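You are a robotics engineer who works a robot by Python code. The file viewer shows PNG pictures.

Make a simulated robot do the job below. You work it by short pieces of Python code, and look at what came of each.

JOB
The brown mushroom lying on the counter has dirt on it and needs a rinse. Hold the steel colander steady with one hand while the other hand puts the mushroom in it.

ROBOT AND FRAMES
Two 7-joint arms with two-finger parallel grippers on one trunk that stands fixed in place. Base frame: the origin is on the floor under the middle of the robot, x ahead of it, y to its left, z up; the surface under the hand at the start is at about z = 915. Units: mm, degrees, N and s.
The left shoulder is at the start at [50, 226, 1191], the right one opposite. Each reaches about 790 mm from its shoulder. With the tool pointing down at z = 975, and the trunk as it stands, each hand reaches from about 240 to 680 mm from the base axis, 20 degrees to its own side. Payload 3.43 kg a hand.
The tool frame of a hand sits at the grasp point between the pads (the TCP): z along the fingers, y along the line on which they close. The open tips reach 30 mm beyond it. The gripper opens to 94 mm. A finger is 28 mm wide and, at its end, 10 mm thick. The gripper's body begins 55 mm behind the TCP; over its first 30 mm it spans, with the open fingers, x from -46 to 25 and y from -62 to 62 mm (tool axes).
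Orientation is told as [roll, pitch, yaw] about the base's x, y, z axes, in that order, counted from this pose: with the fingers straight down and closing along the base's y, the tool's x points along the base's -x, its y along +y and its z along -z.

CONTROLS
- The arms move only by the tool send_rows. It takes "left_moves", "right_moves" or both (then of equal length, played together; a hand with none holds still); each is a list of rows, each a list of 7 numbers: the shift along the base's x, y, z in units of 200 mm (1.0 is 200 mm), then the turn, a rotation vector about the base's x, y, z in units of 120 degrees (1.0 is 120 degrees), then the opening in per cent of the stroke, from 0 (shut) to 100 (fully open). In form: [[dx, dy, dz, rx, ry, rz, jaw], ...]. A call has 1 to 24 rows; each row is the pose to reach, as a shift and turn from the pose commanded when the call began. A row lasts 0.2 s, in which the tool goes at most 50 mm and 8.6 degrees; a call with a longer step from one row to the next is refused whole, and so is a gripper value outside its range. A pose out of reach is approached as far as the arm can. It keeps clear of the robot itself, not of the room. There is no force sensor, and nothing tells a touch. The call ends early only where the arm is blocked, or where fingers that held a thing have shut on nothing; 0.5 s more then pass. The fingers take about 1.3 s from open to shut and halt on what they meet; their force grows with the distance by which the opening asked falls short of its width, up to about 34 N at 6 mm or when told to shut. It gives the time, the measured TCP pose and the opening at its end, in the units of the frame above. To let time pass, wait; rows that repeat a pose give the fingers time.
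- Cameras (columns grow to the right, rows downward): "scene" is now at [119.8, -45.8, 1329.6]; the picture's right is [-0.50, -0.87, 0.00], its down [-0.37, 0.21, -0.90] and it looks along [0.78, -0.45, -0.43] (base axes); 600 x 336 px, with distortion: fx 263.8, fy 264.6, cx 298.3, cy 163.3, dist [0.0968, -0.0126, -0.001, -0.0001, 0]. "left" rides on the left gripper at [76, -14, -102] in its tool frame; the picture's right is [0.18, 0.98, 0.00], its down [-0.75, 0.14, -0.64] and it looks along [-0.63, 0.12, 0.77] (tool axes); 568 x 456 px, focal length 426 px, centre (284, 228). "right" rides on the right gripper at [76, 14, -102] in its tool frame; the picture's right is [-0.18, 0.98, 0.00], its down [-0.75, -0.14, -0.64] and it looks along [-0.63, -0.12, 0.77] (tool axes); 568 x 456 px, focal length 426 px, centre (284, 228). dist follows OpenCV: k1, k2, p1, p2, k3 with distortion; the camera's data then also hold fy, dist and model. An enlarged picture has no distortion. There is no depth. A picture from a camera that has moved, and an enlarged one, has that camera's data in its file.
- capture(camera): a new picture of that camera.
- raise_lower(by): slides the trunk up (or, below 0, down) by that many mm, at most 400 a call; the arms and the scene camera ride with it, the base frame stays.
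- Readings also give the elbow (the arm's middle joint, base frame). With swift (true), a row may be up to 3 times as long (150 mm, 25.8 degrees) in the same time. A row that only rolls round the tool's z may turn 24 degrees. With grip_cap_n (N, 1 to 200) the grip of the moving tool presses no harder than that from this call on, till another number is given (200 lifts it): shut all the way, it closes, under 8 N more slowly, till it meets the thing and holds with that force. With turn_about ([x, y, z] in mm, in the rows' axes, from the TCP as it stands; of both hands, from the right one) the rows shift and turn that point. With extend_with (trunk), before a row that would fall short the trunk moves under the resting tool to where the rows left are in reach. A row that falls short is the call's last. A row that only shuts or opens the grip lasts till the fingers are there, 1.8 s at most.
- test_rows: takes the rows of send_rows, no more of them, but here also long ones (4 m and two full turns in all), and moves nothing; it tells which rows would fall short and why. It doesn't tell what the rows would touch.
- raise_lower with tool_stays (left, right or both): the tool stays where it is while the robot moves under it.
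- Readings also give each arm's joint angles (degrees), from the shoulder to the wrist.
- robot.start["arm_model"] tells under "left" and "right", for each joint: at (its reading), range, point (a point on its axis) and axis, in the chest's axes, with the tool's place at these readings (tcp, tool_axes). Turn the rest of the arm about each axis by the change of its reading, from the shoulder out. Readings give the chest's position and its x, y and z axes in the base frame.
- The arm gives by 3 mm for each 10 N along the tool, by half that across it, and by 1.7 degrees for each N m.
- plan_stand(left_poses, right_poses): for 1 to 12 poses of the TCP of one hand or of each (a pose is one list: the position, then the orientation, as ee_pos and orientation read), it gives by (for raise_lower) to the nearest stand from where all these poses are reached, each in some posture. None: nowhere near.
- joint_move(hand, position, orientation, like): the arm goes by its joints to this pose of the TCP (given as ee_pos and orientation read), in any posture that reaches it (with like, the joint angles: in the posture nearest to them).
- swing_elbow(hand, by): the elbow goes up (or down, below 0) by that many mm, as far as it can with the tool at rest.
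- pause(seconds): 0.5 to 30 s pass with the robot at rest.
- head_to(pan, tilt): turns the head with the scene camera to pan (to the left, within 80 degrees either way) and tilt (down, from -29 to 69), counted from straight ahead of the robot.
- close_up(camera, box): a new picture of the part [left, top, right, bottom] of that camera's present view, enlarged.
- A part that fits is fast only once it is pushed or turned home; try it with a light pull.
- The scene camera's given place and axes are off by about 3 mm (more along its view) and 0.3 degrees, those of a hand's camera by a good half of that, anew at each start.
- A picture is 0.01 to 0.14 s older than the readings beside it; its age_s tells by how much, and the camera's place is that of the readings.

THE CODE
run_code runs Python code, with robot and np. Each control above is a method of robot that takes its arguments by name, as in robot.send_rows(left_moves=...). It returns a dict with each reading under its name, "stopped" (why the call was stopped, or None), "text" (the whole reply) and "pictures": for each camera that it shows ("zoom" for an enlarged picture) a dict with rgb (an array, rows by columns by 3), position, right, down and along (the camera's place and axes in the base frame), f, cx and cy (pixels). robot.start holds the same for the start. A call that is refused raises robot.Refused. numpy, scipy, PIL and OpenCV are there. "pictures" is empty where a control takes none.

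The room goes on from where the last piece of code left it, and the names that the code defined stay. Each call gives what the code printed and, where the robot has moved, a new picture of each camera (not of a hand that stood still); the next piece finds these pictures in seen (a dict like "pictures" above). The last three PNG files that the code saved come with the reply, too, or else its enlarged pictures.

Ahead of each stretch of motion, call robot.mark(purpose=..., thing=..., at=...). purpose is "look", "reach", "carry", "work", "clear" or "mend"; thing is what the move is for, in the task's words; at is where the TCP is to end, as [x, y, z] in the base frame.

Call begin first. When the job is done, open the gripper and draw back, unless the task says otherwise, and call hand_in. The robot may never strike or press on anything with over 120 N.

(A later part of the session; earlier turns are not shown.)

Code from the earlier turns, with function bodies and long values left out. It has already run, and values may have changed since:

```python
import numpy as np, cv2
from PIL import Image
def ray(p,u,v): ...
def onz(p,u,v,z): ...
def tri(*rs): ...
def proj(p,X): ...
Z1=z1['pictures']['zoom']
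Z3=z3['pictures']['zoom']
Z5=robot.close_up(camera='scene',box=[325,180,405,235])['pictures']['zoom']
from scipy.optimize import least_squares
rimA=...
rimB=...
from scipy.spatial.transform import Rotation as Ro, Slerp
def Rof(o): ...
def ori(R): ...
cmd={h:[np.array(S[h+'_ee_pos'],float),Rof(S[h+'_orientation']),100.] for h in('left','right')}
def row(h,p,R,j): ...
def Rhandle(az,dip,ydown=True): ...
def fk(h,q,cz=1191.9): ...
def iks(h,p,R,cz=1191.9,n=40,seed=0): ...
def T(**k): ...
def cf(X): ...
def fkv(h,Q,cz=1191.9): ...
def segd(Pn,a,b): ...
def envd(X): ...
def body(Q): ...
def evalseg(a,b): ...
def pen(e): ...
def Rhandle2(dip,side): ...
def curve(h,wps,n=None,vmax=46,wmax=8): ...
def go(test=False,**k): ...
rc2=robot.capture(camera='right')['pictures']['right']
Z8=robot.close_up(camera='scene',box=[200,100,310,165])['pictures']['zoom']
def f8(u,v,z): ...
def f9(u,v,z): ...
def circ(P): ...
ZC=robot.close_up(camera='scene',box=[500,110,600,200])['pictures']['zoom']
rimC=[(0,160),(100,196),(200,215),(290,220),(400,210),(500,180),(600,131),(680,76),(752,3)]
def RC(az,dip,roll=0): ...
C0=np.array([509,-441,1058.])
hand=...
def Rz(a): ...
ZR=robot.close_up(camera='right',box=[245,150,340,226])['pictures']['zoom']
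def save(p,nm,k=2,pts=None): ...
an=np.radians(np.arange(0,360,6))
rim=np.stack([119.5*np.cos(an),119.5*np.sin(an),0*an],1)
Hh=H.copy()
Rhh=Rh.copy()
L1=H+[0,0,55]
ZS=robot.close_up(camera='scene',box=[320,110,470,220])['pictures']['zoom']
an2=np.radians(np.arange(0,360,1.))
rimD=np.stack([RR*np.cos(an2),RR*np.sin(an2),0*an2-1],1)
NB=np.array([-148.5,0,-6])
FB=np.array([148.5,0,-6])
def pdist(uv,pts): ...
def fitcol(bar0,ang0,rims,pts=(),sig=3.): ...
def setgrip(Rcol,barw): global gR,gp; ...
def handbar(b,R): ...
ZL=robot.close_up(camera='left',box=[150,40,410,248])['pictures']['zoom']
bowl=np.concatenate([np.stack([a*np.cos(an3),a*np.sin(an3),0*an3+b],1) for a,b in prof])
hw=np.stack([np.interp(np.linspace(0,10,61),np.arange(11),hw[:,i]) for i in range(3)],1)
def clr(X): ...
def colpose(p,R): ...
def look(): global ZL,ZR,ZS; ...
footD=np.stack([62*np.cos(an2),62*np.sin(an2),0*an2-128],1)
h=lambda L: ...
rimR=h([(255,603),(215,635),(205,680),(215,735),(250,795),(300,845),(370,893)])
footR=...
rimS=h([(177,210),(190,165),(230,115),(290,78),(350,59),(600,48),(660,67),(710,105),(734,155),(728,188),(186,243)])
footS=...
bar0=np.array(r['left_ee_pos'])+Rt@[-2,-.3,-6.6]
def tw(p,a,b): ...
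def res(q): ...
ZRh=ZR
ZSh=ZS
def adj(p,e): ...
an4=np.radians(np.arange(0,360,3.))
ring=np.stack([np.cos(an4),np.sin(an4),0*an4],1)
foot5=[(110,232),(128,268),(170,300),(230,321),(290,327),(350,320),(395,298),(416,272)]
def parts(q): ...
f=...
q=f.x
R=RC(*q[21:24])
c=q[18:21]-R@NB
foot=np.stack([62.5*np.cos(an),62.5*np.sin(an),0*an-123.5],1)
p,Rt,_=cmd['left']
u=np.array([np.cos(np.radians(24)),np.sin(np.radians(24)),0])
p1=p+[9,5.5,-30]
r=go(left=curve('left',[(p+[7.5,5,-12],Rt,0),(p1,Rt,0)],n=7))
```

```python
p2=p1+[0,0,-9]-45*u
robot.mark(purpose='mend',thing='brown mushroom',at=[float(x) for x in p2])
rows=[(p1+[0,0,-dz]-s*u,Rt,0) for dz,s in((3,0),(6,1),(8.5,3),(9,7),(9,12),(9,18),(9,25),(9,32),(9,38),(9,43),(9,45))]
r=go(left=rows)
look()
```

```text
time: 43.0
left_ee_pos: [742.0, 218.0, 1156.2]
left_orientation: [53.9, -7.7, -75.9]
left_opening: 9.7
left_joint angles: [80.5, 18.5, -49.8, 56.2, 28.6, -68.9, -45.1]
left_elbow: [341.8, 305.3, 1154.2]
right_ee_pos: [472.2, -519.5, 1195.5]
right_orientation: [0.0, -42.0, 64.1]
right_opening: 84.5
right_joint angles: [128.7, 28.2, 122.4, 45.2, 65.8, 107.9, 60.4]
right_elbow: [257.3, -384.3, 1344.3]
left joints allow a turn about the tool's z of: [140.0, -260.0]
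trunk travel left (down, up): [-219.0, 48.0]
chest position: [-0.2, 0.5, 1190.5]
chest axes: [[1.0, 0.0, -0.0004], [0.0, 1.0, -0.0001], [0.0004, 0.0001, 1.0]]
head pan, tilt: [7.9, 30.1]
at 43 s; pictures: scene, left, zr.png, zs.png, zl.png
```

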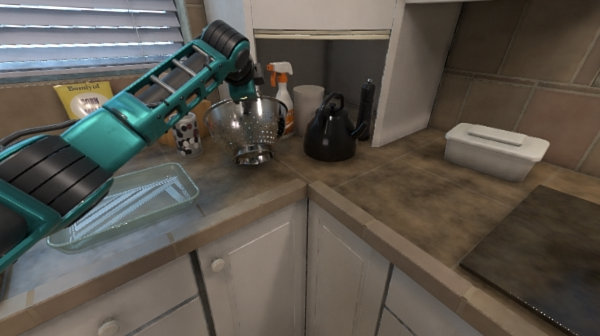

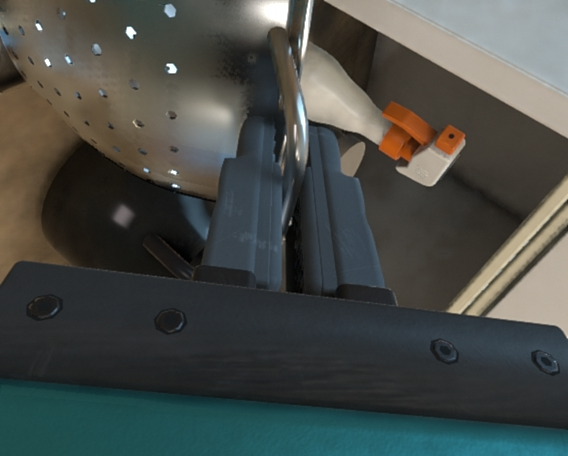

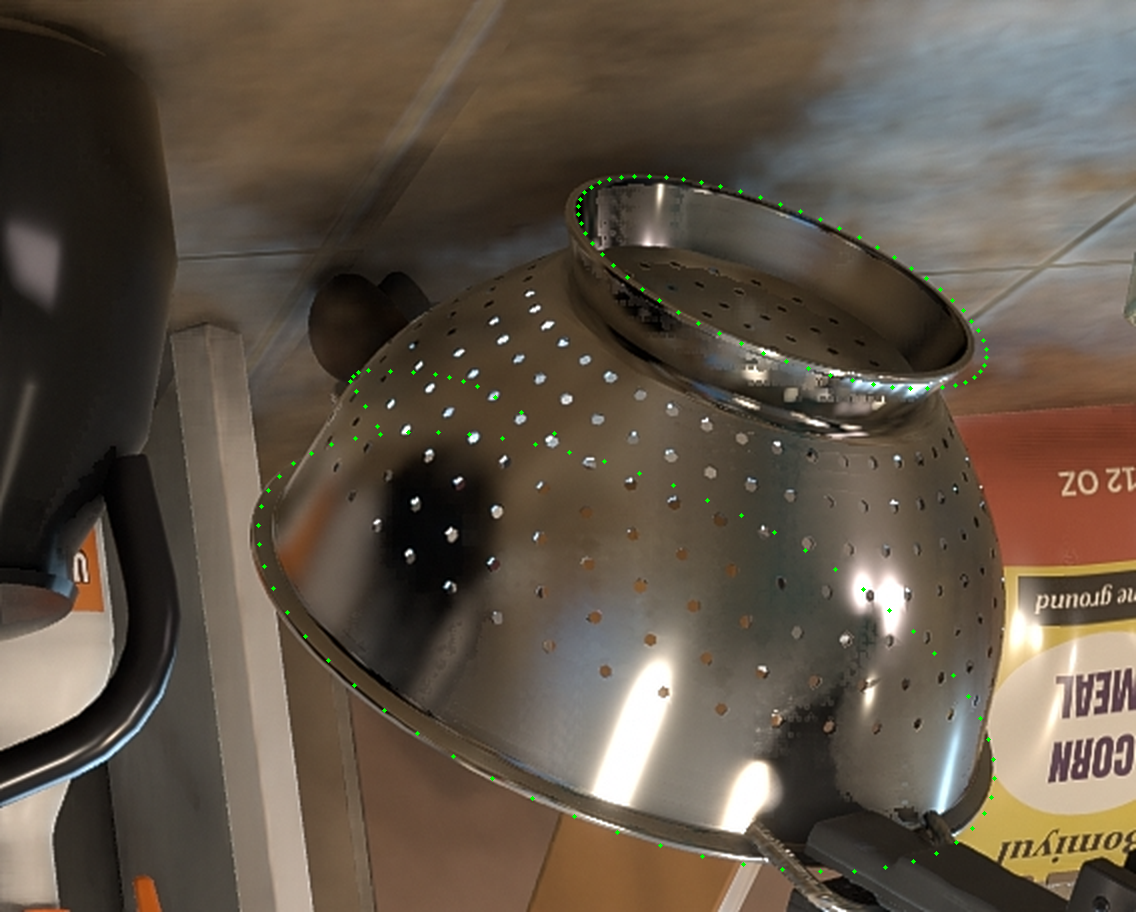

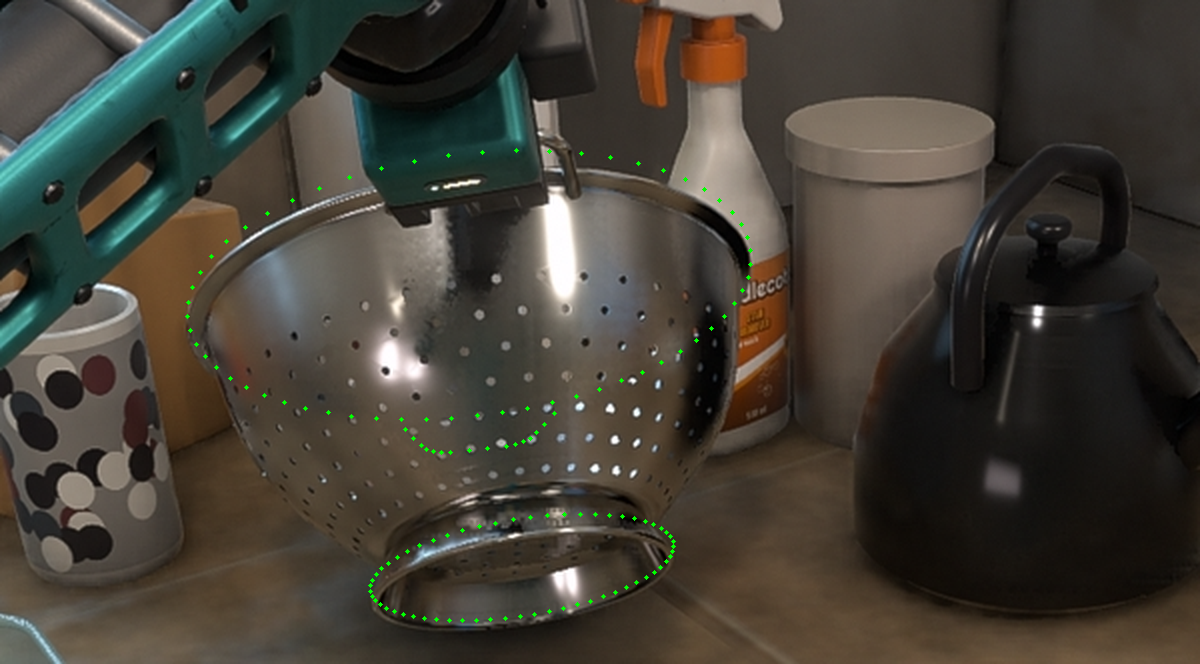

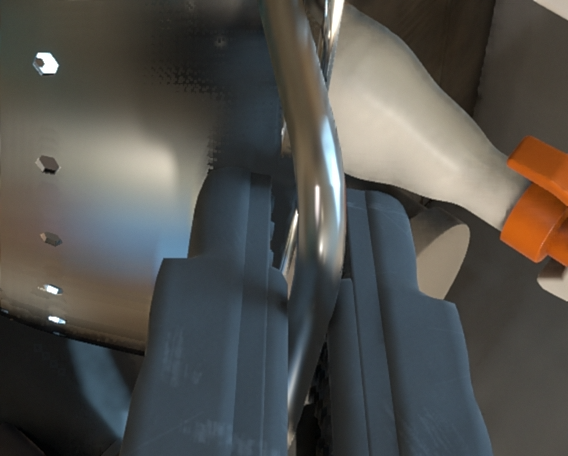

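```python
es,er=q[0:6].copy(),q[6:12].copy()
print(onz(adj(ZR,er),366/2,329/2,935.6))
cc,Rc=colpose(*cmd['left'][:2]);b0=cc+Rc@FB;print(b0)
lft=np.array([-u[1],u[0],0])
W=[handbar(b0-15*u-7*lft+[0,0,-2],RC(24,48)),handbar(b0-100*u-12*lft+[0,0,-4],RC(24,51))]
c=curve('left',[(p,R,0) for p,R in W],vmax=9,wmax=1);print(len(c))
robot.mark(purpose='mend',thing='brown mushroom',at=[float(x) for x in W[-1][0]])
r=go(left=c)
def look(rb,sb):
    global ZR,ZS,ZL
    cc,Rc=colpose(*cmd['left'][:2]);pts=cc+np.r_[hw[::4],rim,foot]@Rc.T
    ZR=adj(robot.close_up(camera='right',box=rb)['pictures']['zoom'],er);save(ZR,'zr',2,pts)
    ZS=adj(robot.close_up(camera='scene',box=sb)['pictures']['zoom'],es);save(ZS,'zs',2,pts)
    ZL=robot.close_up(camera='left',box=[150,40,410,248])['pictures']['zoom'];save(ZL,'zl',1)
look([270,110,420,230],[190,85,330,195])
```

```text
[915.2 266.2 935.6]
[925.2 298.1 942.2]
12
time: 45.9
left_ee_pos: [672.0, 171.3, 1166.0]
left_orientation: [50.0, -8.6, -75.1]
left_opening: 9.7
left_joint angles: [78.2, 21.9, -50.9, 77.6, 30.4, -85.8, -34.4]
left_elbow: [332.6, 327.0, 1142.9]
right_ee_pos: [472.2, -519.5, 1195.6]
right_orientation: [0.0, -42.0, 64.1]
right_opening: 84.5
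right_joint angles: [128.7, 28.2, 122.4, 45.3, 65.8, 107.8, 60.4]
right_elbow: [257.3, -384.3, 1344.3]
left joints allow a turn about the tool's z of: [150.0, -250.0]
trunk travel left (down, up): [-219.0, 48.0]
chest position: [-0.2, 0.5, 1190.7]
chest axes: [[1.0, 0.0, -0.0004], [0.0, 1.0, -0.0001], [0.0004, 0.0001, 1.0]]
head pan, tilt: [7.9, 30.1]
at 46 s; pictures: scene, left, zr.png, zs.png, zl.png
```

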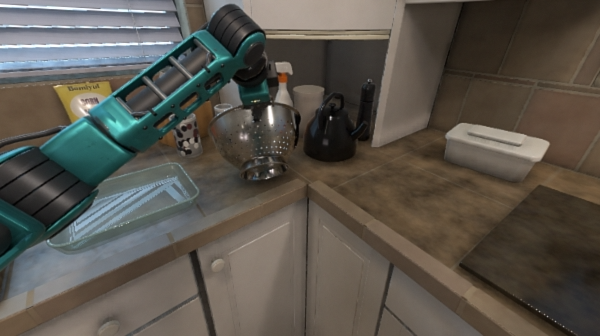

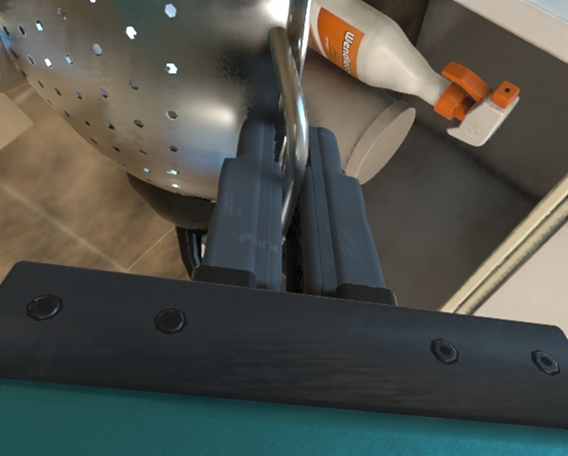

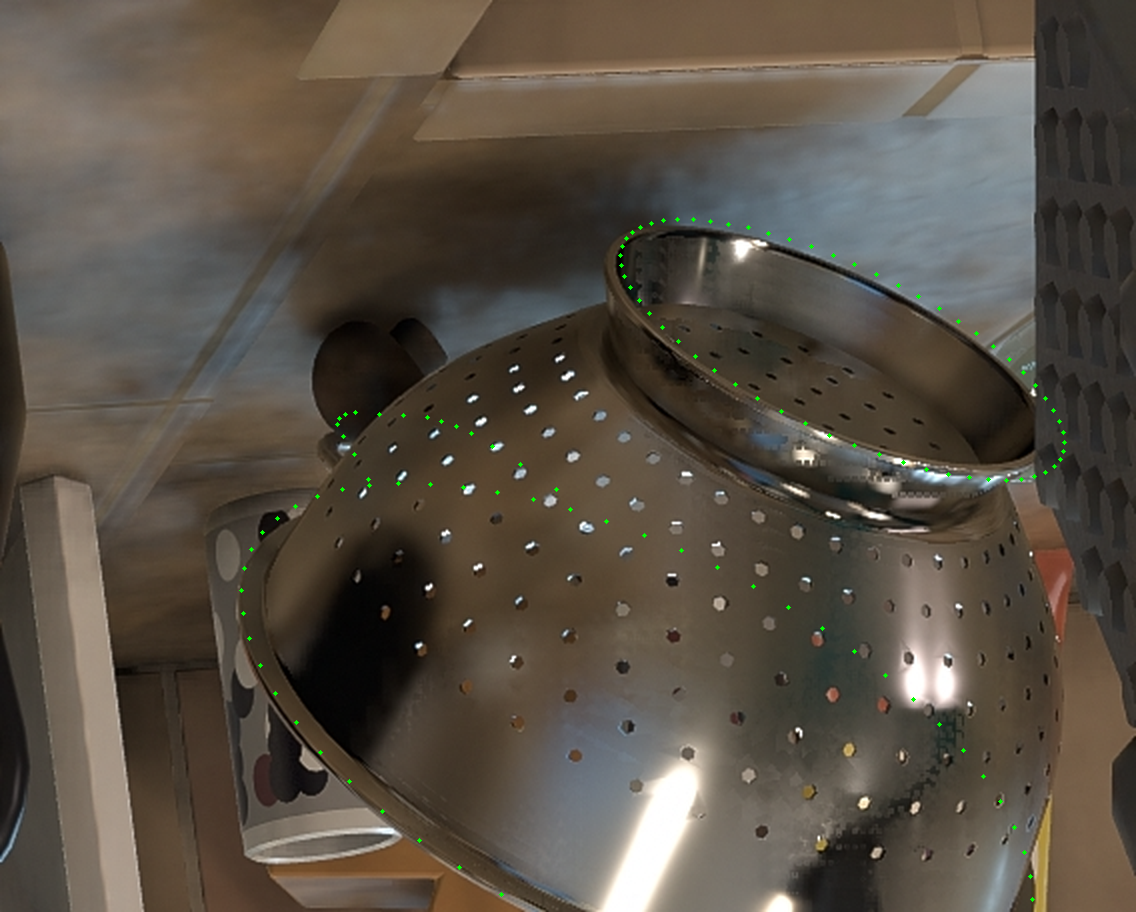

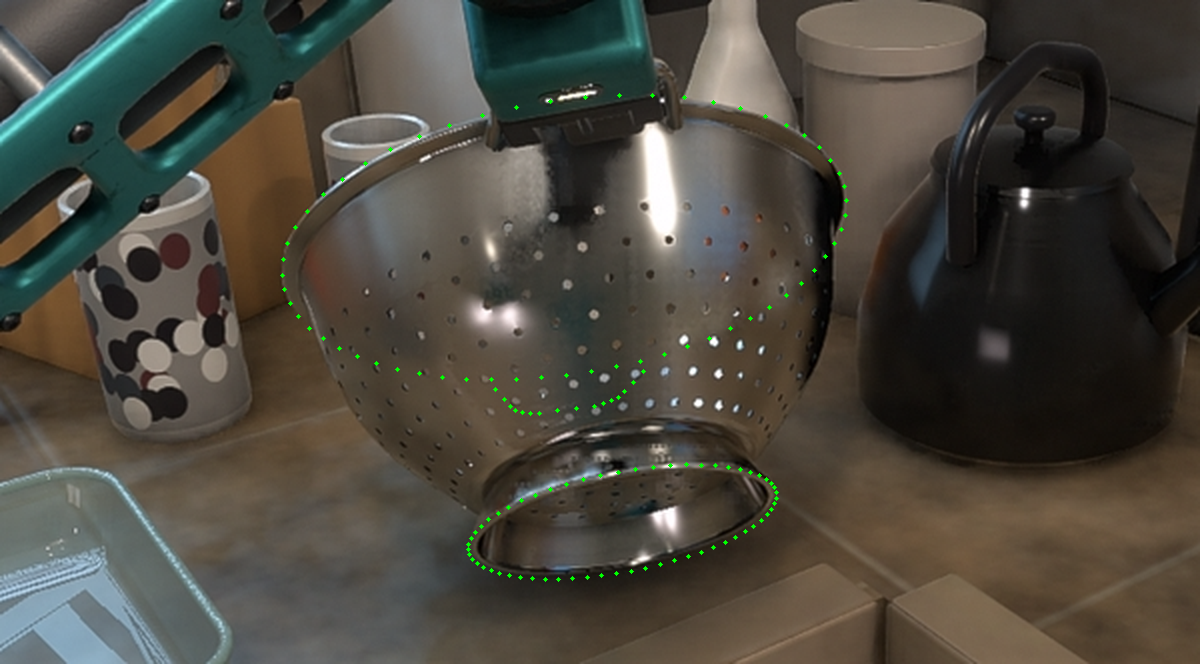

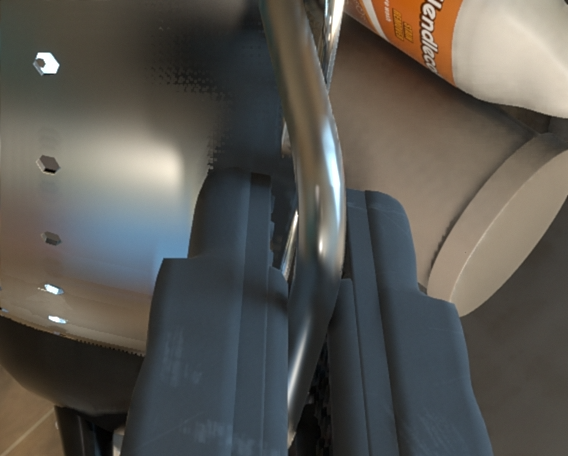

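```python
m=onz(ZR,371/2,380/2,935.6);print(m)
p,Rt,_=cmd['left']
print(T(left_moves=[row('left',p+np.array([x,y,935.6])-m,Rt,0) for x,y in((803,130),(798,30),(730,-65),(705,-100))]))
p3=p+np.array([803,130,935.6])-m
c=curve('left',[(p3,Rt,0)],vmax=9);print(len(c))
robot.mark(purpose='mend',thing='brown mushroom',at=[float(x) for x in p3])
r=go(left=c)
look([250,90,400,210],[220,95,360,205])
```

```text
[828.8 216.2 935.6]
every row is in reach
12
time: 48.7
left_ee_pos: [644.7, 86.1, 1166.8]
left_orientation: [49.9, -8.7, -75.1]
left_opening: 9.7
left_joint angles: [79.1, 12.4, -54.0, 79.1, 26.2, -92.6, -26.4]
left_elbow: [346.7, 275.8, 1144.4]
right_ee_pos: [472.2, -519.4, 1195.6]
right_orientation: [0.0, -42.0, 64.1]
right_opening: 84.5
right_joint angles: [128.7, 28.2, 122.4, 45.3, 65.8, 107.8, 60.4]
right_elbow: [257.3, -384.3, 1344.3]
left joints allow a turn about the tool's z of: [170.0, -220.0]
trunk travel left (down, up): [-219.0, 48.0]
chest position: [-0.3, 0.5, 1190.7]
chest axes: [[1.0, 0.0, -0.0004], [0.0, 1.0, -0.0001], [0.0004, 0.0001, 1.0]]
head pan, tilt: [7.9, 30.1]
at 49 s; pictures: scene, left, zr.png, zs.png, zl.png
```

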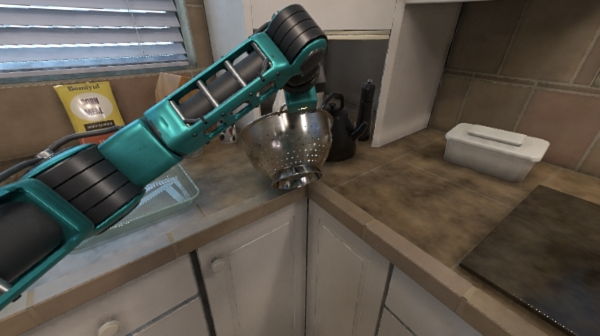

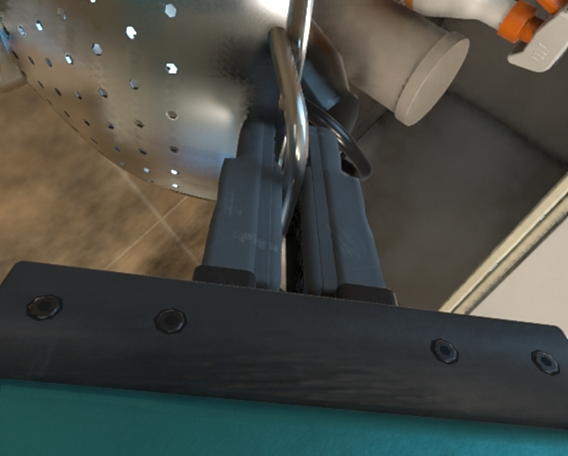

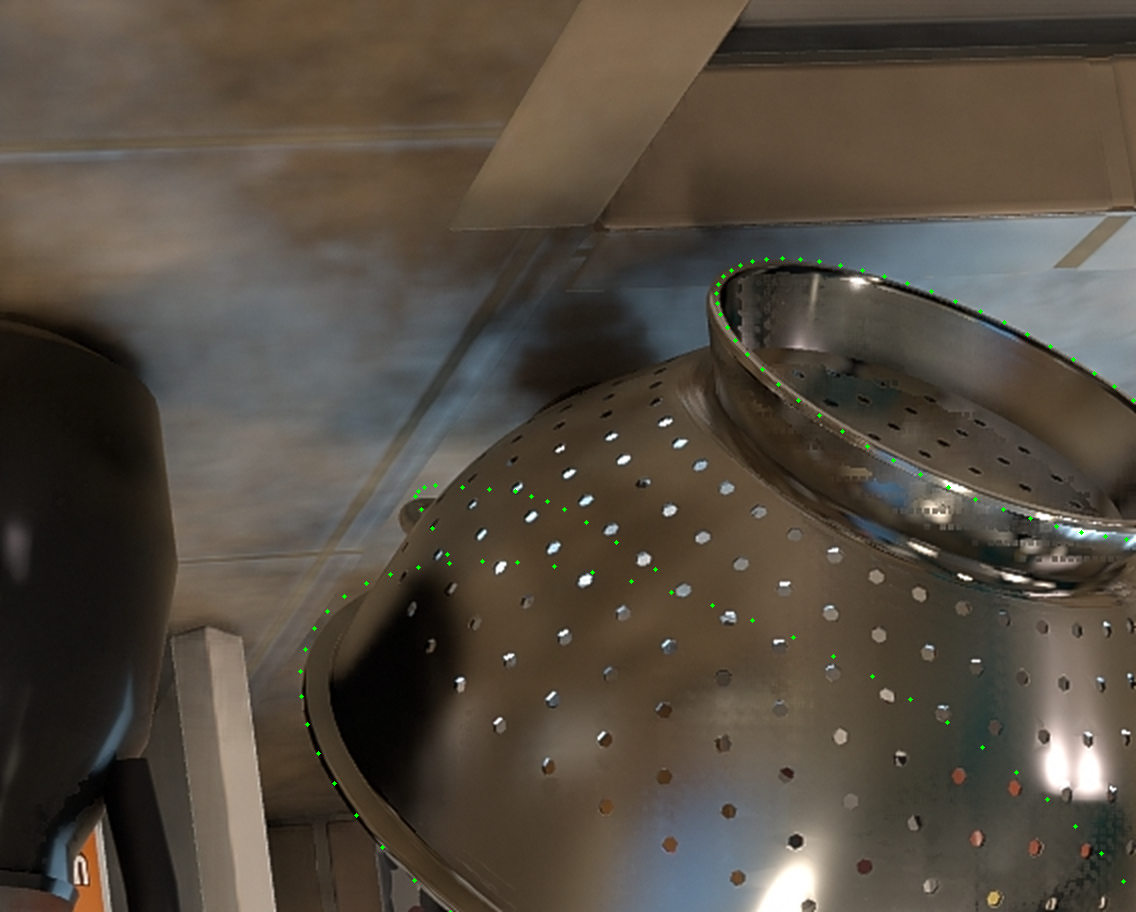

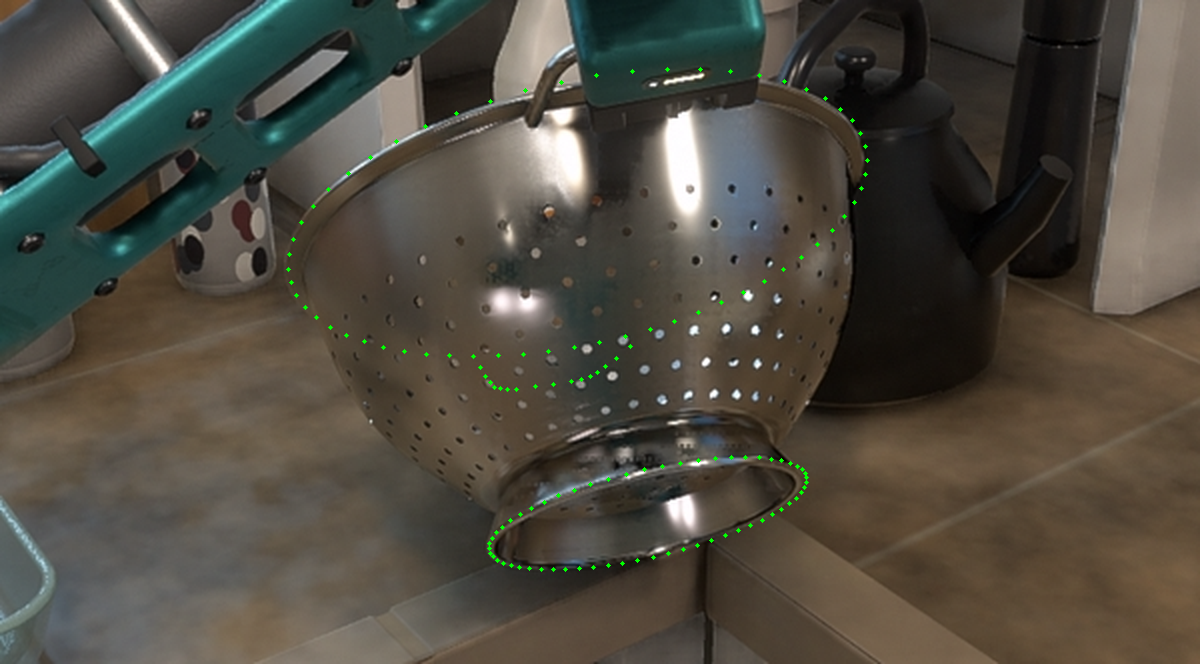

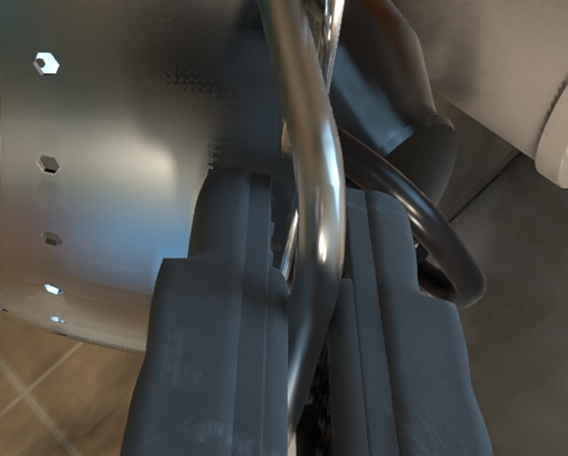

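```python
cc,Rc=colpose(*cmd['left'][:2]);b0=cc+Rc@FB
for uv in((585,448),(595,448)):
    m=onz(ZR,uv[0]/2,uv[1]/2,935.6);print(m,b0,(m-b0)@u,(m-b0)@lft)
print('lips',onz(ZR,452/2,230/2,922),onz(ZR,565/2,291/2,922),onz(ZR,600/2,226/2,922))
Zt=robot.close_up(camera='right',box=[295,120,375,184])['pictures']['zoom']
Image.fromarray((255*(Zt['rgb']/255.)**.5).astype('uint8')).resize((1136,912),Image.LANCZOS).save('a.png')
```

```text
[779.2 163.2 935.6] [812.9 160.2 938.2] -29.59368568185531 16.451678369222993
[777.3 165.7 935.6] [812.9 160.2 938.2] -30.248639163760657 19.471833091712476
lips [741.6  29.3 922. ] [742.   86.7 922. ] [716.1  56.5 922. ]
at 49 s; pictures: a.png
```

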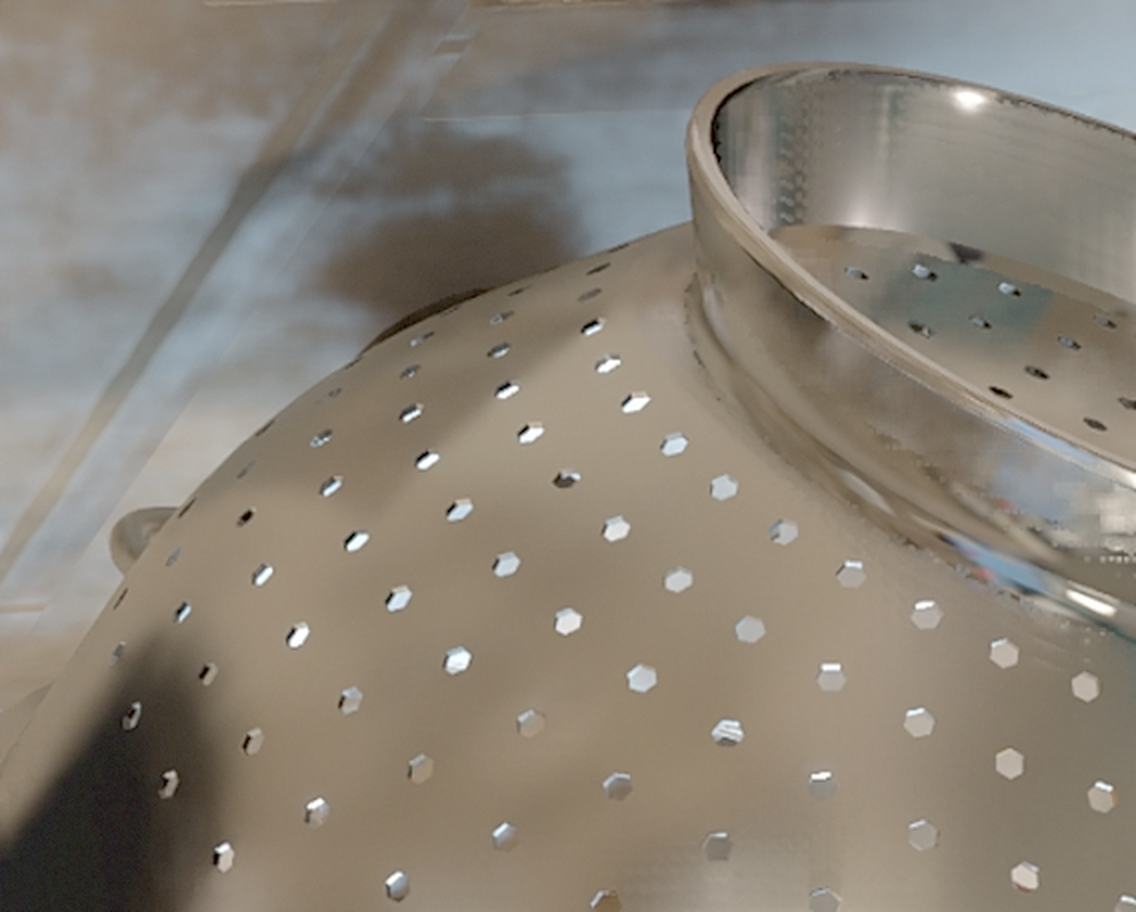

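```python
W=[handbar([806,172,939],RC(8,51)),handbar([770,184,938],RC(1,51)),handbar([708,208,938],RC(0,51))]
c=curve('left',[(p,R,0) for p,R in W],vmax=10,wmax=2.5);print(len(c))
for p,R,_ in c:
    cc,Rc=colpose(p,R);X=cc+np.r_[hw,bowl]@Rc.T
    dd=np.hypot(np.minimum(segd(X[:,:2],np.array([579,299.]),np.array([707,427.])),segd(X[:,:2],np.array([579,299.]),np.array([417,481.]))),np.maximum(X[:,2]-965,0)).min()
    print(cc+Rc@FB,round(dd),end='; ')
robot.mark(purpose='mend',thing='brown mushroom',at=[float(x) for x in W[-1][0]])
r=go(left=c)
look([310,100,460,220],[170,110,330,230])
```

```text
20
[813.3 161.4 938.3] 137; [814.  163.8 938.5] 132; [814.2 166.1 938.7] 128; [813.8 168.2 938.9] 122; [812.5 170.  939. ] 116; [810.1 171.2 939. ] 110; [806.6 171.9 939. ] 100; [801.4 175.1 938.9] 91; [795.1 178.2 938.7] 82; [788.1 180.6 938.5] 74; [780.5 182.4 938.2] 66; [772.4 183.7 938. ] 60; [763.8 187.3 937.9] 54; [755.  191.5 937.8] 50; [745.9 195.2 937.8] 47; [736.7 198.7 937.8] 41; [727.4 201.9 937.8] 34; [718.1 204.9 937.9] 28; [711.4 207.  938. ] 24; [708. 208. 938.] 22; time: 53.0
left_ee_pos: [525.6, 209.4, 1164.9]
left_orientation: [49.6, -8.8, -99.4]
left_opening: 9.7
left_joint angles: [63.3, 47.6, -36.1, 116.2, 55.8, -86.4, -46.1]
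left_elbow: [247.4, 441.6, 1108.1]
right_ee_pos: [472.1, -519.5, 1195.6]
right_orientation: [0.0, -42.0, 64.1]
right_opening: 84.5
right_joint angles: [128.7, 28.2, 122.4, 45.3, 65.9, 107.9, 60.4]
right_elbow: [257.3, -384.3, 1344.3]
left joints allow a turn about the tool's z of: [130.0, -250.0]
trunk travel left (down, up): [-219.0, 48.0]
chest position: [-0.3, 0.5, 1190.7]
chest axes: [[1.0, 0.0, -0.0003], [0.0, 1.0, -0.0001], [0.0003, 0.0001, 1.0]]
head pan, tilt: [7.9, 30.1]
at 53 s; pictures: scene, left, zr.png, zs.png, zl.png
```

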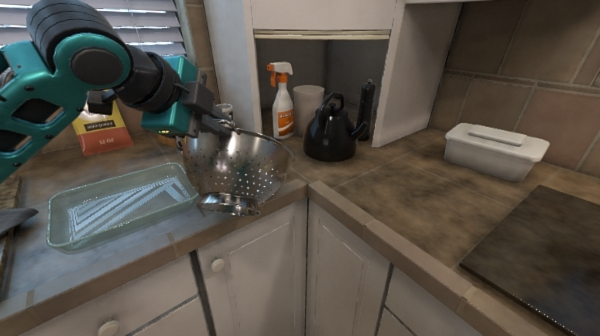

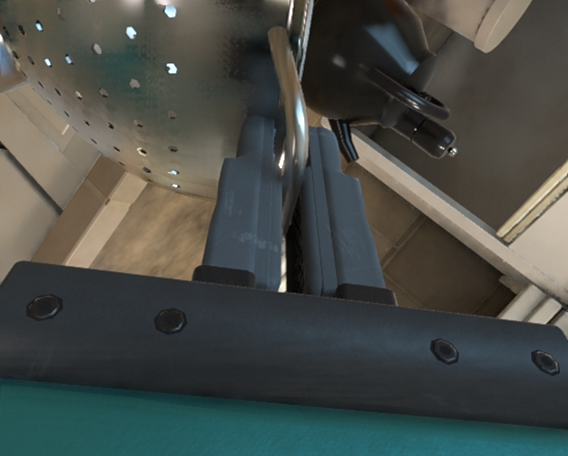

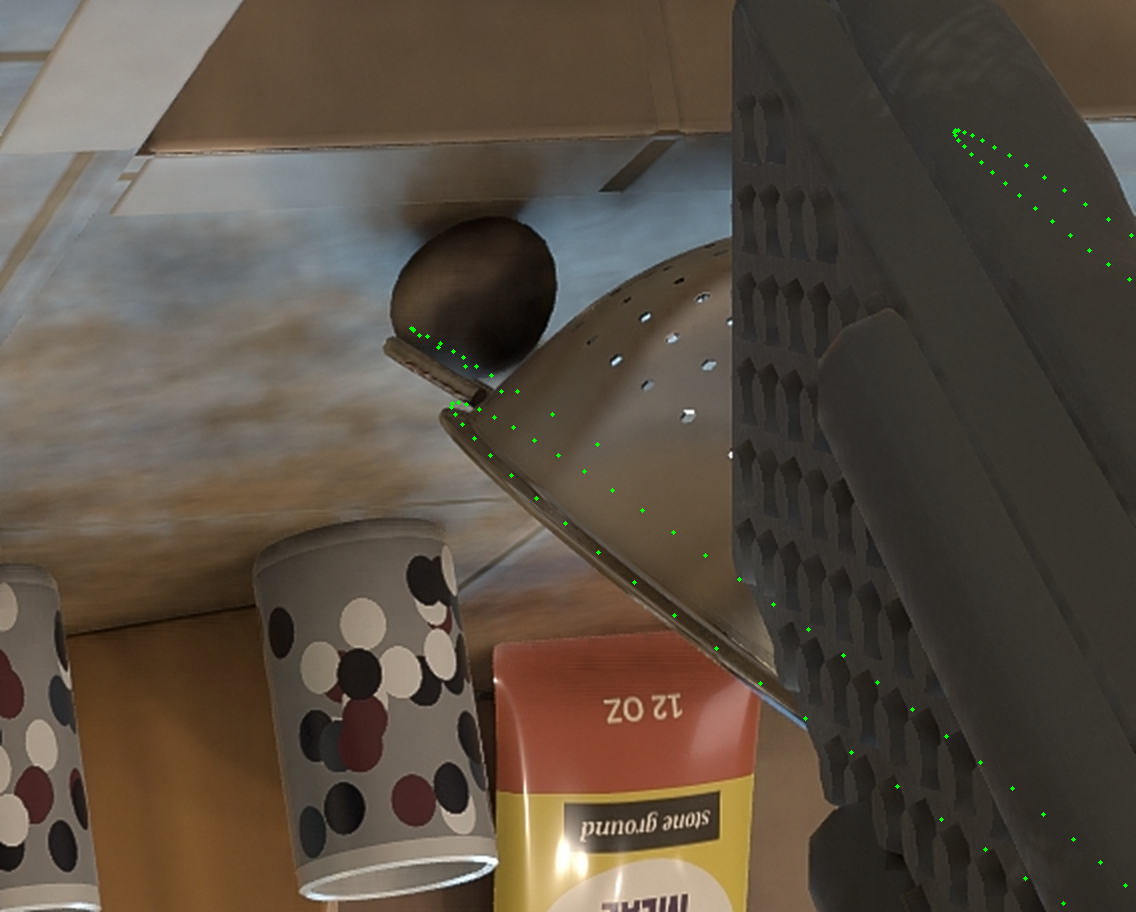

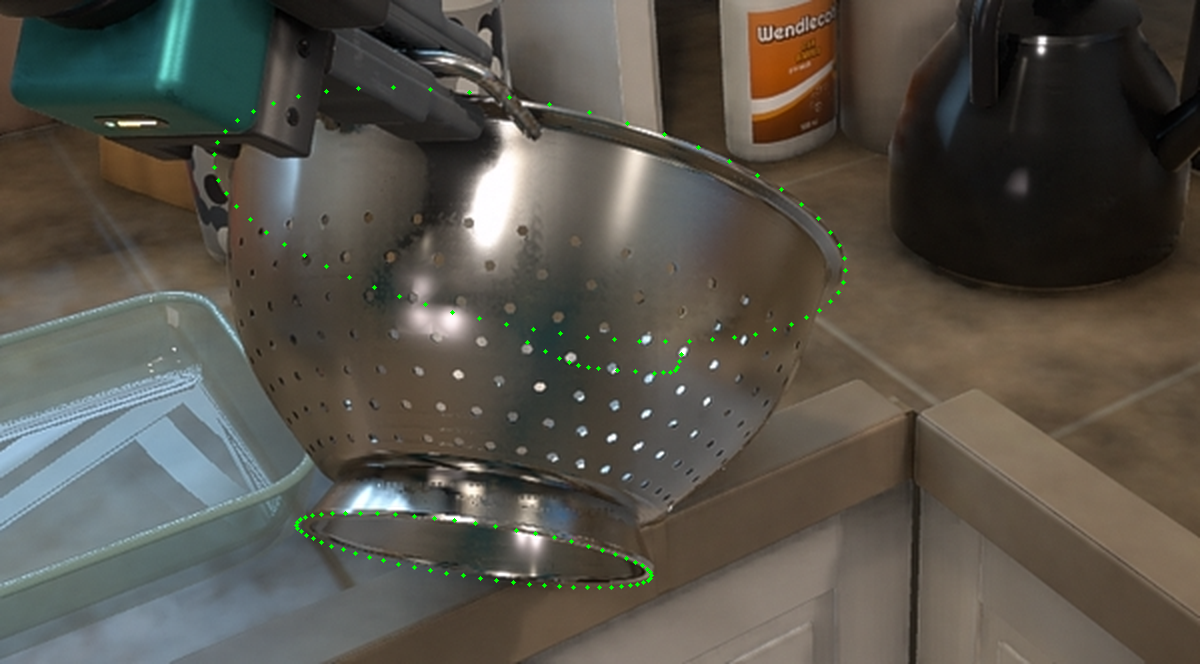

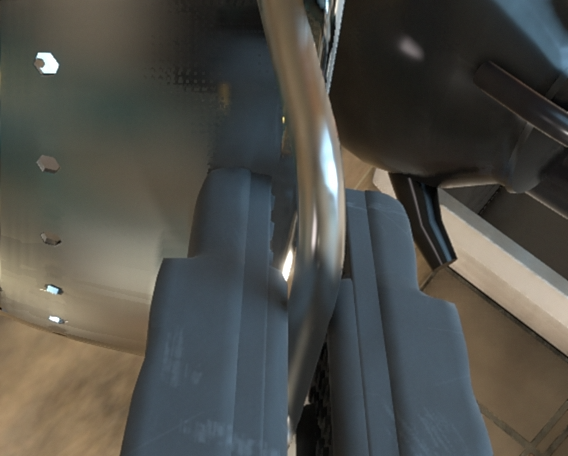

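```python
print(onz(ZR,474/2,295/2,935.6))
p,Rt,_=cmd['left']
robot.mark(purpose='mend',thing='steel colander',at=[float(x) for x in Hh])
first=[(p+[0,0,dz],Rt,0) for dz in (3,8,16,28)]
sv=cmd['left'];cmd['left']=[first[-1][0],Rt,0]
W=[hand([650,165,1118],RC(0,30)),hand([690,-40,1112],RC(-7,9))]
c=curve('left',[(a,b,0) for a,b in W],vmax=26,wmax=3.2)
cmd['left']=sv;print(len(c))
for a,b,_ in c:
    cc,Rc=colpose(a,b);print(clr(cc+np.r_[hw,bowl]@Rc.T)[2:],end=' ')
r=go(left=first+c)
if r and r['stopped'] is None:
    c=curve('left',[(*hand([600,-270,1108],RC(-28,5)),0),(L1,Rhh,0)],vmax=28,wmax=3.4)
    r=go(left=c)
r=robot.head_to(pan=-15,tilt=32)
ZL=robot.close_up(camera='left',box=[150,40,410,248])['pictures']['zoom']
```

```text
[688.  189.1 935.6]
17
[190.5  44.2] [182.8  46.4] [173.7  49.2] [163.6  52.2] [152.7  55.4] [140.5  58.4] [126.8  61.2] [110.1  63.2] [89.6 64. ] [69.  64.3] [51.  64.1] [36.7 63.7] [27.5 63.2] [19.7 62.7] [18.  62.3] [20.  62.1] [22.3 62. ] time: 58.0
left_ee_pos: [548.2, -22.6, 1129.0]
left_orientation: [90.7, -0.5, -109.7]
left_opening: 9.7
left_joint angles: [50.4, 17.0, -59.1, 110.3, -17.0, -58.7, -29.3]
left_elbow: [285.6, 298.7, 1010.0]
right_ee_pos: [472.3, -519.6, 1195.5]
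right_orientation: [0.0, -42.0, 64.1]
right_opening: 84.5
right_joint angles: [128.7, 28.2, 122.4, 45.2, 65.9, 107.9, 60.4]
right_elbow: [257.3, -384.3, 1344.3]
left joints allow a turn about the tool's z of: [230.0, -100.0]
trunk travel left (down, up): [-219.0, 48.0]
chest position: [-0.2, 0.4, 1190.3]
chest axes: [[1.0, 0.0, -0.0004], [0.0, 1.0, 0.0], [0.0004, 0.0, 1.0]]
head pan, tilt: [7.9, 30.1]
time: 61.7
left_ee_pos: [408.0, -344.4, 1104.7]
left_orientation: [93.6, 1.2, -148.0]
left_opening: 9.8
left_joint angles: [53.7, -20.2, -75.6, 77.1, -21.4, -31.0, -25.5]
left_elbow: [278.7, 102.2, 1032.5]
right_ee_pos: [470.7, -519.6, 1194.0]
right_orientation: [0.0, -42.0, 64.1]
right_opening: 84.5
right_joint angles: [128.8, 28.2, 122.4, 45.2, 65.9, 107.9, 60.5]
right_elbow: [257.3, -384.3, 1344.3]
left joints allow a turn about the tool's z of: [210.0, 0.0]
trunk travel left (down, up): [-219.0, 48.0]
chest position: [-0.3, 0.2, 1190.0]
chest axes: [[1.0, 0.0, -0.0003], [0.0, 1.0, 0.0002], [0.0003, -0.0002, 1.0]]
head pan, tilt: [7.9, 30.1]
at 63 s; pictures: scene, left, 159_zoom.png
```

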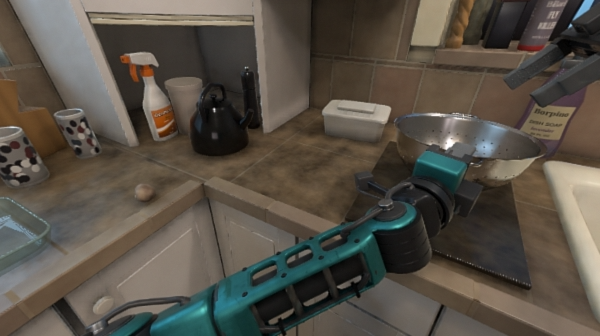

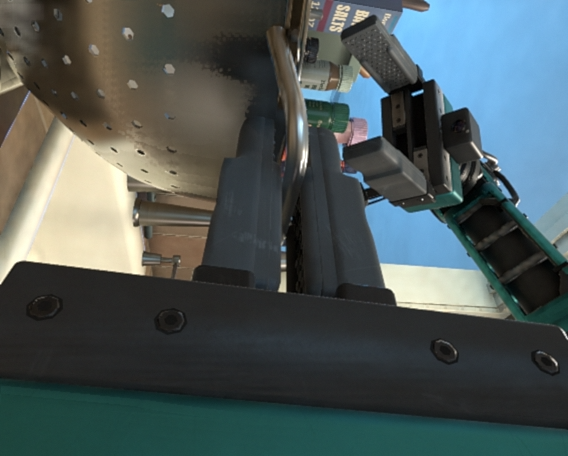

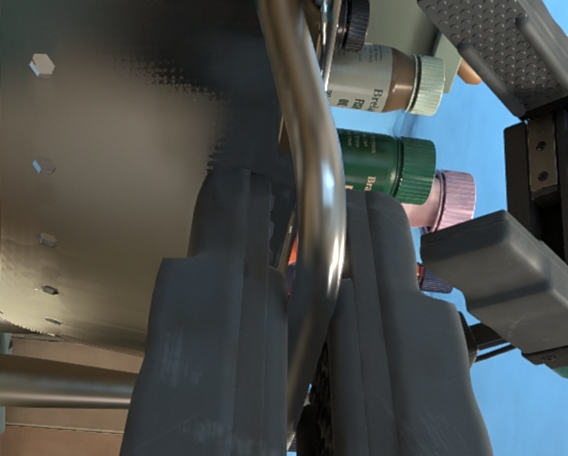

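```python
r=go(left=[(Hh+[0,0,dz],Rhh,0) for dz in (49,39,29,21,15,10,6,3,1)])
robot.mark(purpose='mend',thing='steel colander',at=[float(x) for x in Hh-70*Rhh[:,2]])
p=cmd['left'][0]
r=go(left=[(p,Rhh,30)]+[(p-s*Rhh[:,2],Rhh,j) for s,j in((10,35),(30,45),(55,55),(70,65))])
ZR=adj(robot.close_up(camera='right',box=[325,100,420,176])['pictures']['zoom'],er);save(ZR,'zr',2)
ZS=adj(robot.close_up(camera='scene',box=[95,165,195,221])['pictures']['zoom'],es);save(ZS,'zs',2)
ZS2=adj(robot.close_up(camera='scene',box=[380,115,560,235])['pictures']['zoom'],es);save(ZS2,'zs2',2,np.array([510.3,-437.5,1056.3])+np.r_[rim,foot])
```

```text
time: 65.5
left_ee_pos: [406.8, -340.6, 1054.4]
left_orientation: [94.6, 1.1, -148.0]
left_opening: 9.9
left_joint angles: [47.5, -19.0, -78.2, 72.9, -37.8, -25.7, -13.1]
left_elbow: [262.2, 109.6, 1003.2]
right_ee_pos: [471.3, -520.0, 1195.6]
right_orientation: [0.0, -42.0, 64.1]
right_opening: 84.5
right_joint angles: [128.7, 28.2, 122.4, 45.3, 65.9, 107.8, 60.3]
right_elbow: [258.9, -383.7, 1345.9]
left joints allow a turn about the tool's z of: [210.0, 0.0]
trunk travel left (down, up): [-219.0, 48.0]
chest position: [-0.2, 0.3, 1191.5]
chest axes: [[1.0, 0.0, -0.0001], [0.0, 1.0, 0.0], [0.0001, 0.0, 1.0]]
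head pan, tilt: [-15.0, 32.1]
time: 67.4
left_ee_pos: [370.5, -281.6, 1046.8]
left_orientation: [93.7, 1.1, -147.9]
left_opening: 61.5
left_joint angles: [45.2, -6.8, -82.2, 93.5, -32.6, -34.7, -18.4]
left_elbow: [266.9, 168.1, 983.5]
right_ee_pos: [471.3, -520.1, 1195.1]
right_orientation: [0.0, -42.0, 64.1]
right_opening: 84.5
right_joint angles: [128.6, 28.2, 122.4, 45.4, 65.9, 107.8, 60.3]
right_elbow: [258.8, -385.1, 1346.5]
left joints allow a turn about the tool's z of: [220.0, -50.0]
trunk travel left (down, up): [-219.0, 48.0]
chest position: [-0.3, 0.2, 1191.5]
chest axes: [[1.0, 0.0, 0.0], [0.0, 1.0, 0.0001], [0.0, -0.0001, 1.0]]
head pan, tilt: [-15.0, 32.1]
at 67 s; pictures: scene, left, zr.png, zs.png, zs2.png
```

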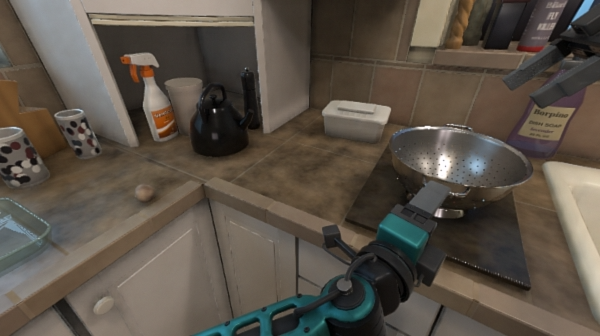

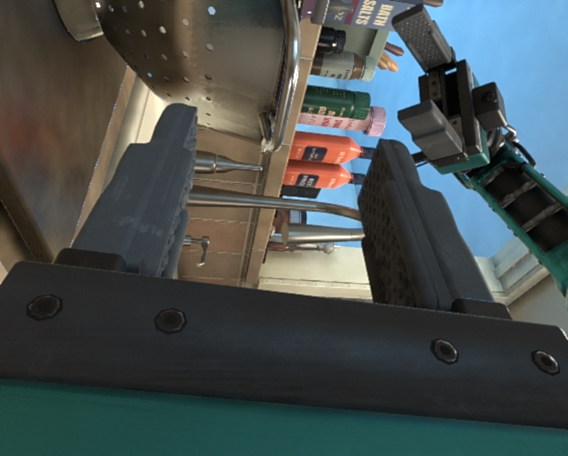

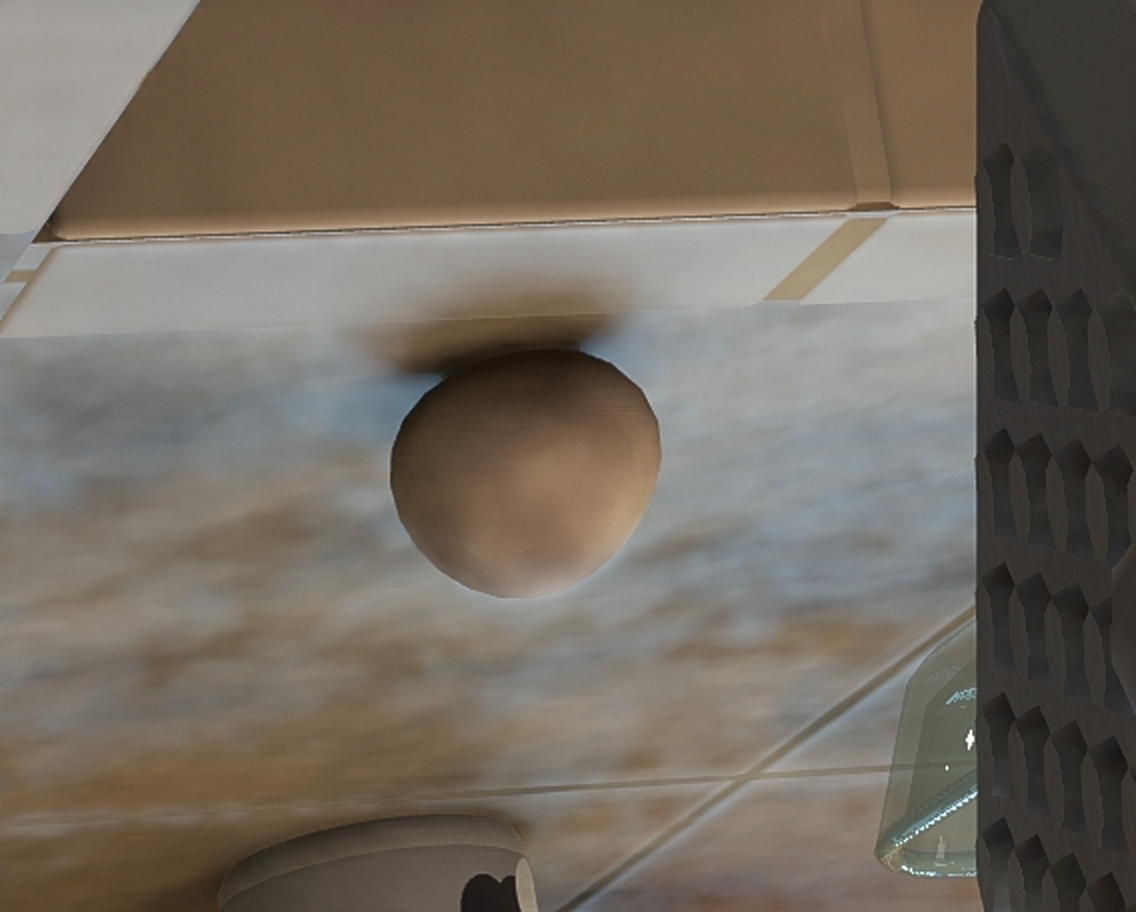

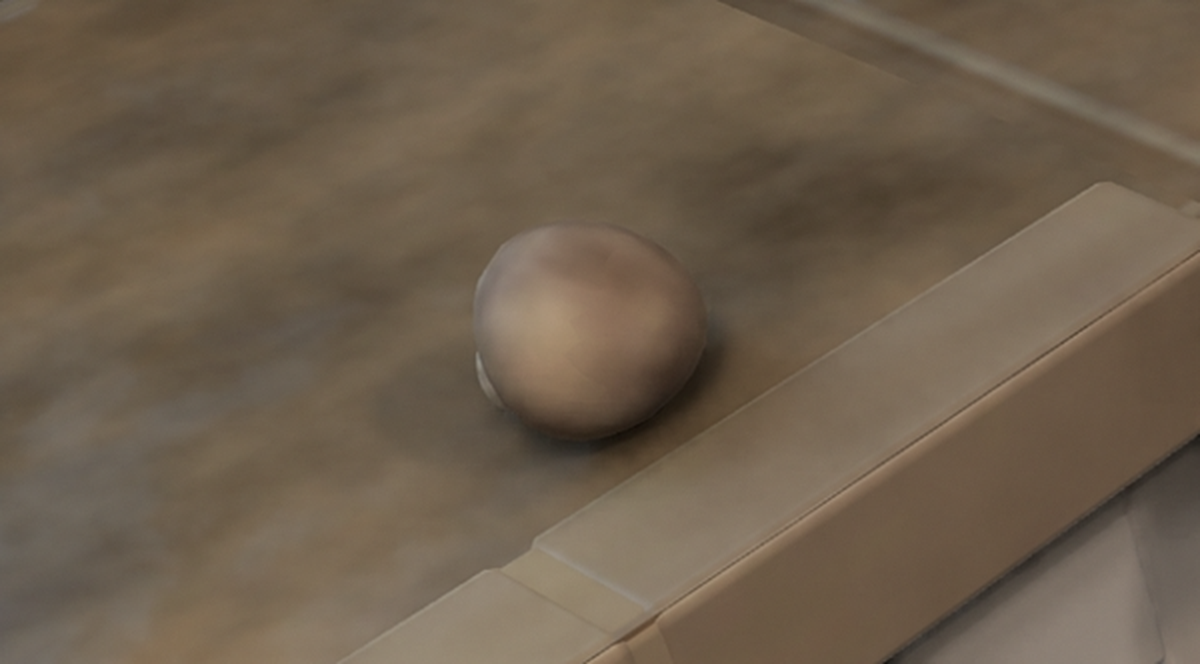

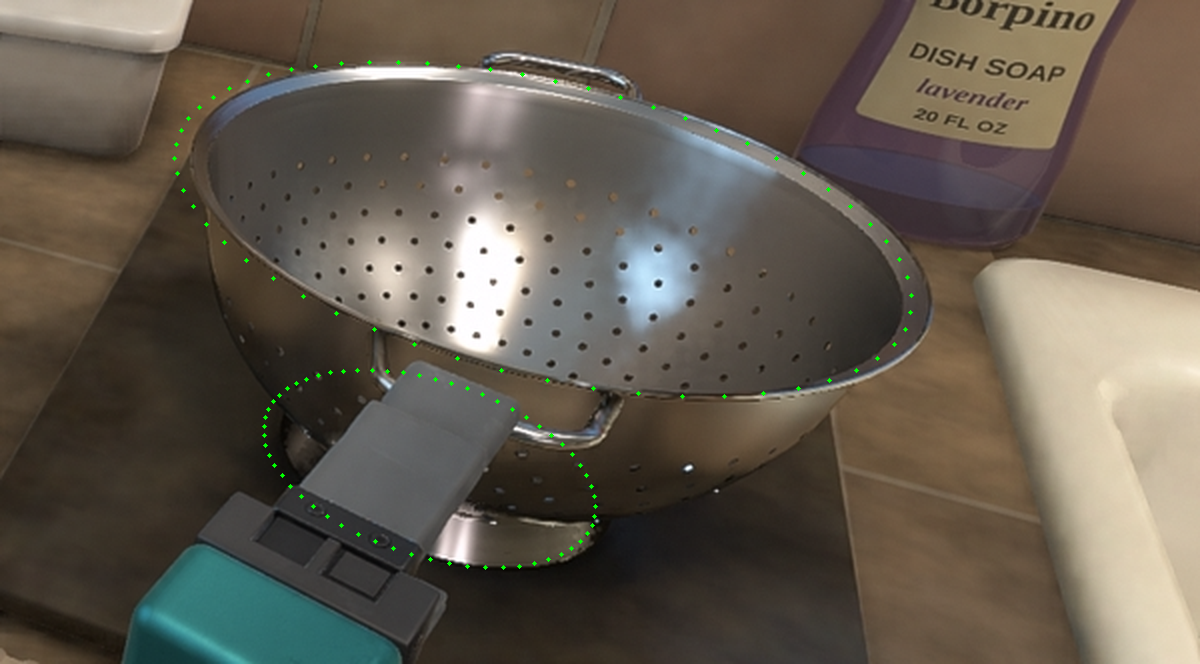

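```python
M3,e=tri(ray(ZR,526/2,472/2),ray(ZS,590/2,331/2));print(M3,e)
print('lip inner joint',tri(ray(ZR,765/2,299/2),ray(ZS,533/2,542/2)),'lip outer joint',tri(ray(ZR,850/2,218/2),ray(ZS,652/2,608/2)))
print('lip inner end',onz(ZS,1098/2,182/2,924))
print('grout crossing',onz(ZR,750/2,775/2,918))
print('stem',onz(ZS,487/2,385/2,922))
Zt=adj(robot.close_up(camera='scene',box=[0,120,220,260])['pictures']['zoom'],es);save(Zt,'zt',2)
```

```text
[694.9 187.3 935.5] [np.float64(0.15848107967838487), np.float64(0.15848107967852515)]
lip inner joint (array([652.2, 193.7, 918.2]), [np.float64(1.4893667163476563), np.float64(1.4893667163478408)]) lip outer joint (array([628.9, 169.7, 917.9]), [np.float64(0.7934777553888253), np.float64(0.7934777553886704)])
lip inner end [738.9  99.  924. ]
grout crossing [758.3 478.2 918. ]
stem [701.5 210.9 922. ]
at 67 s; pictures: zt.png
```

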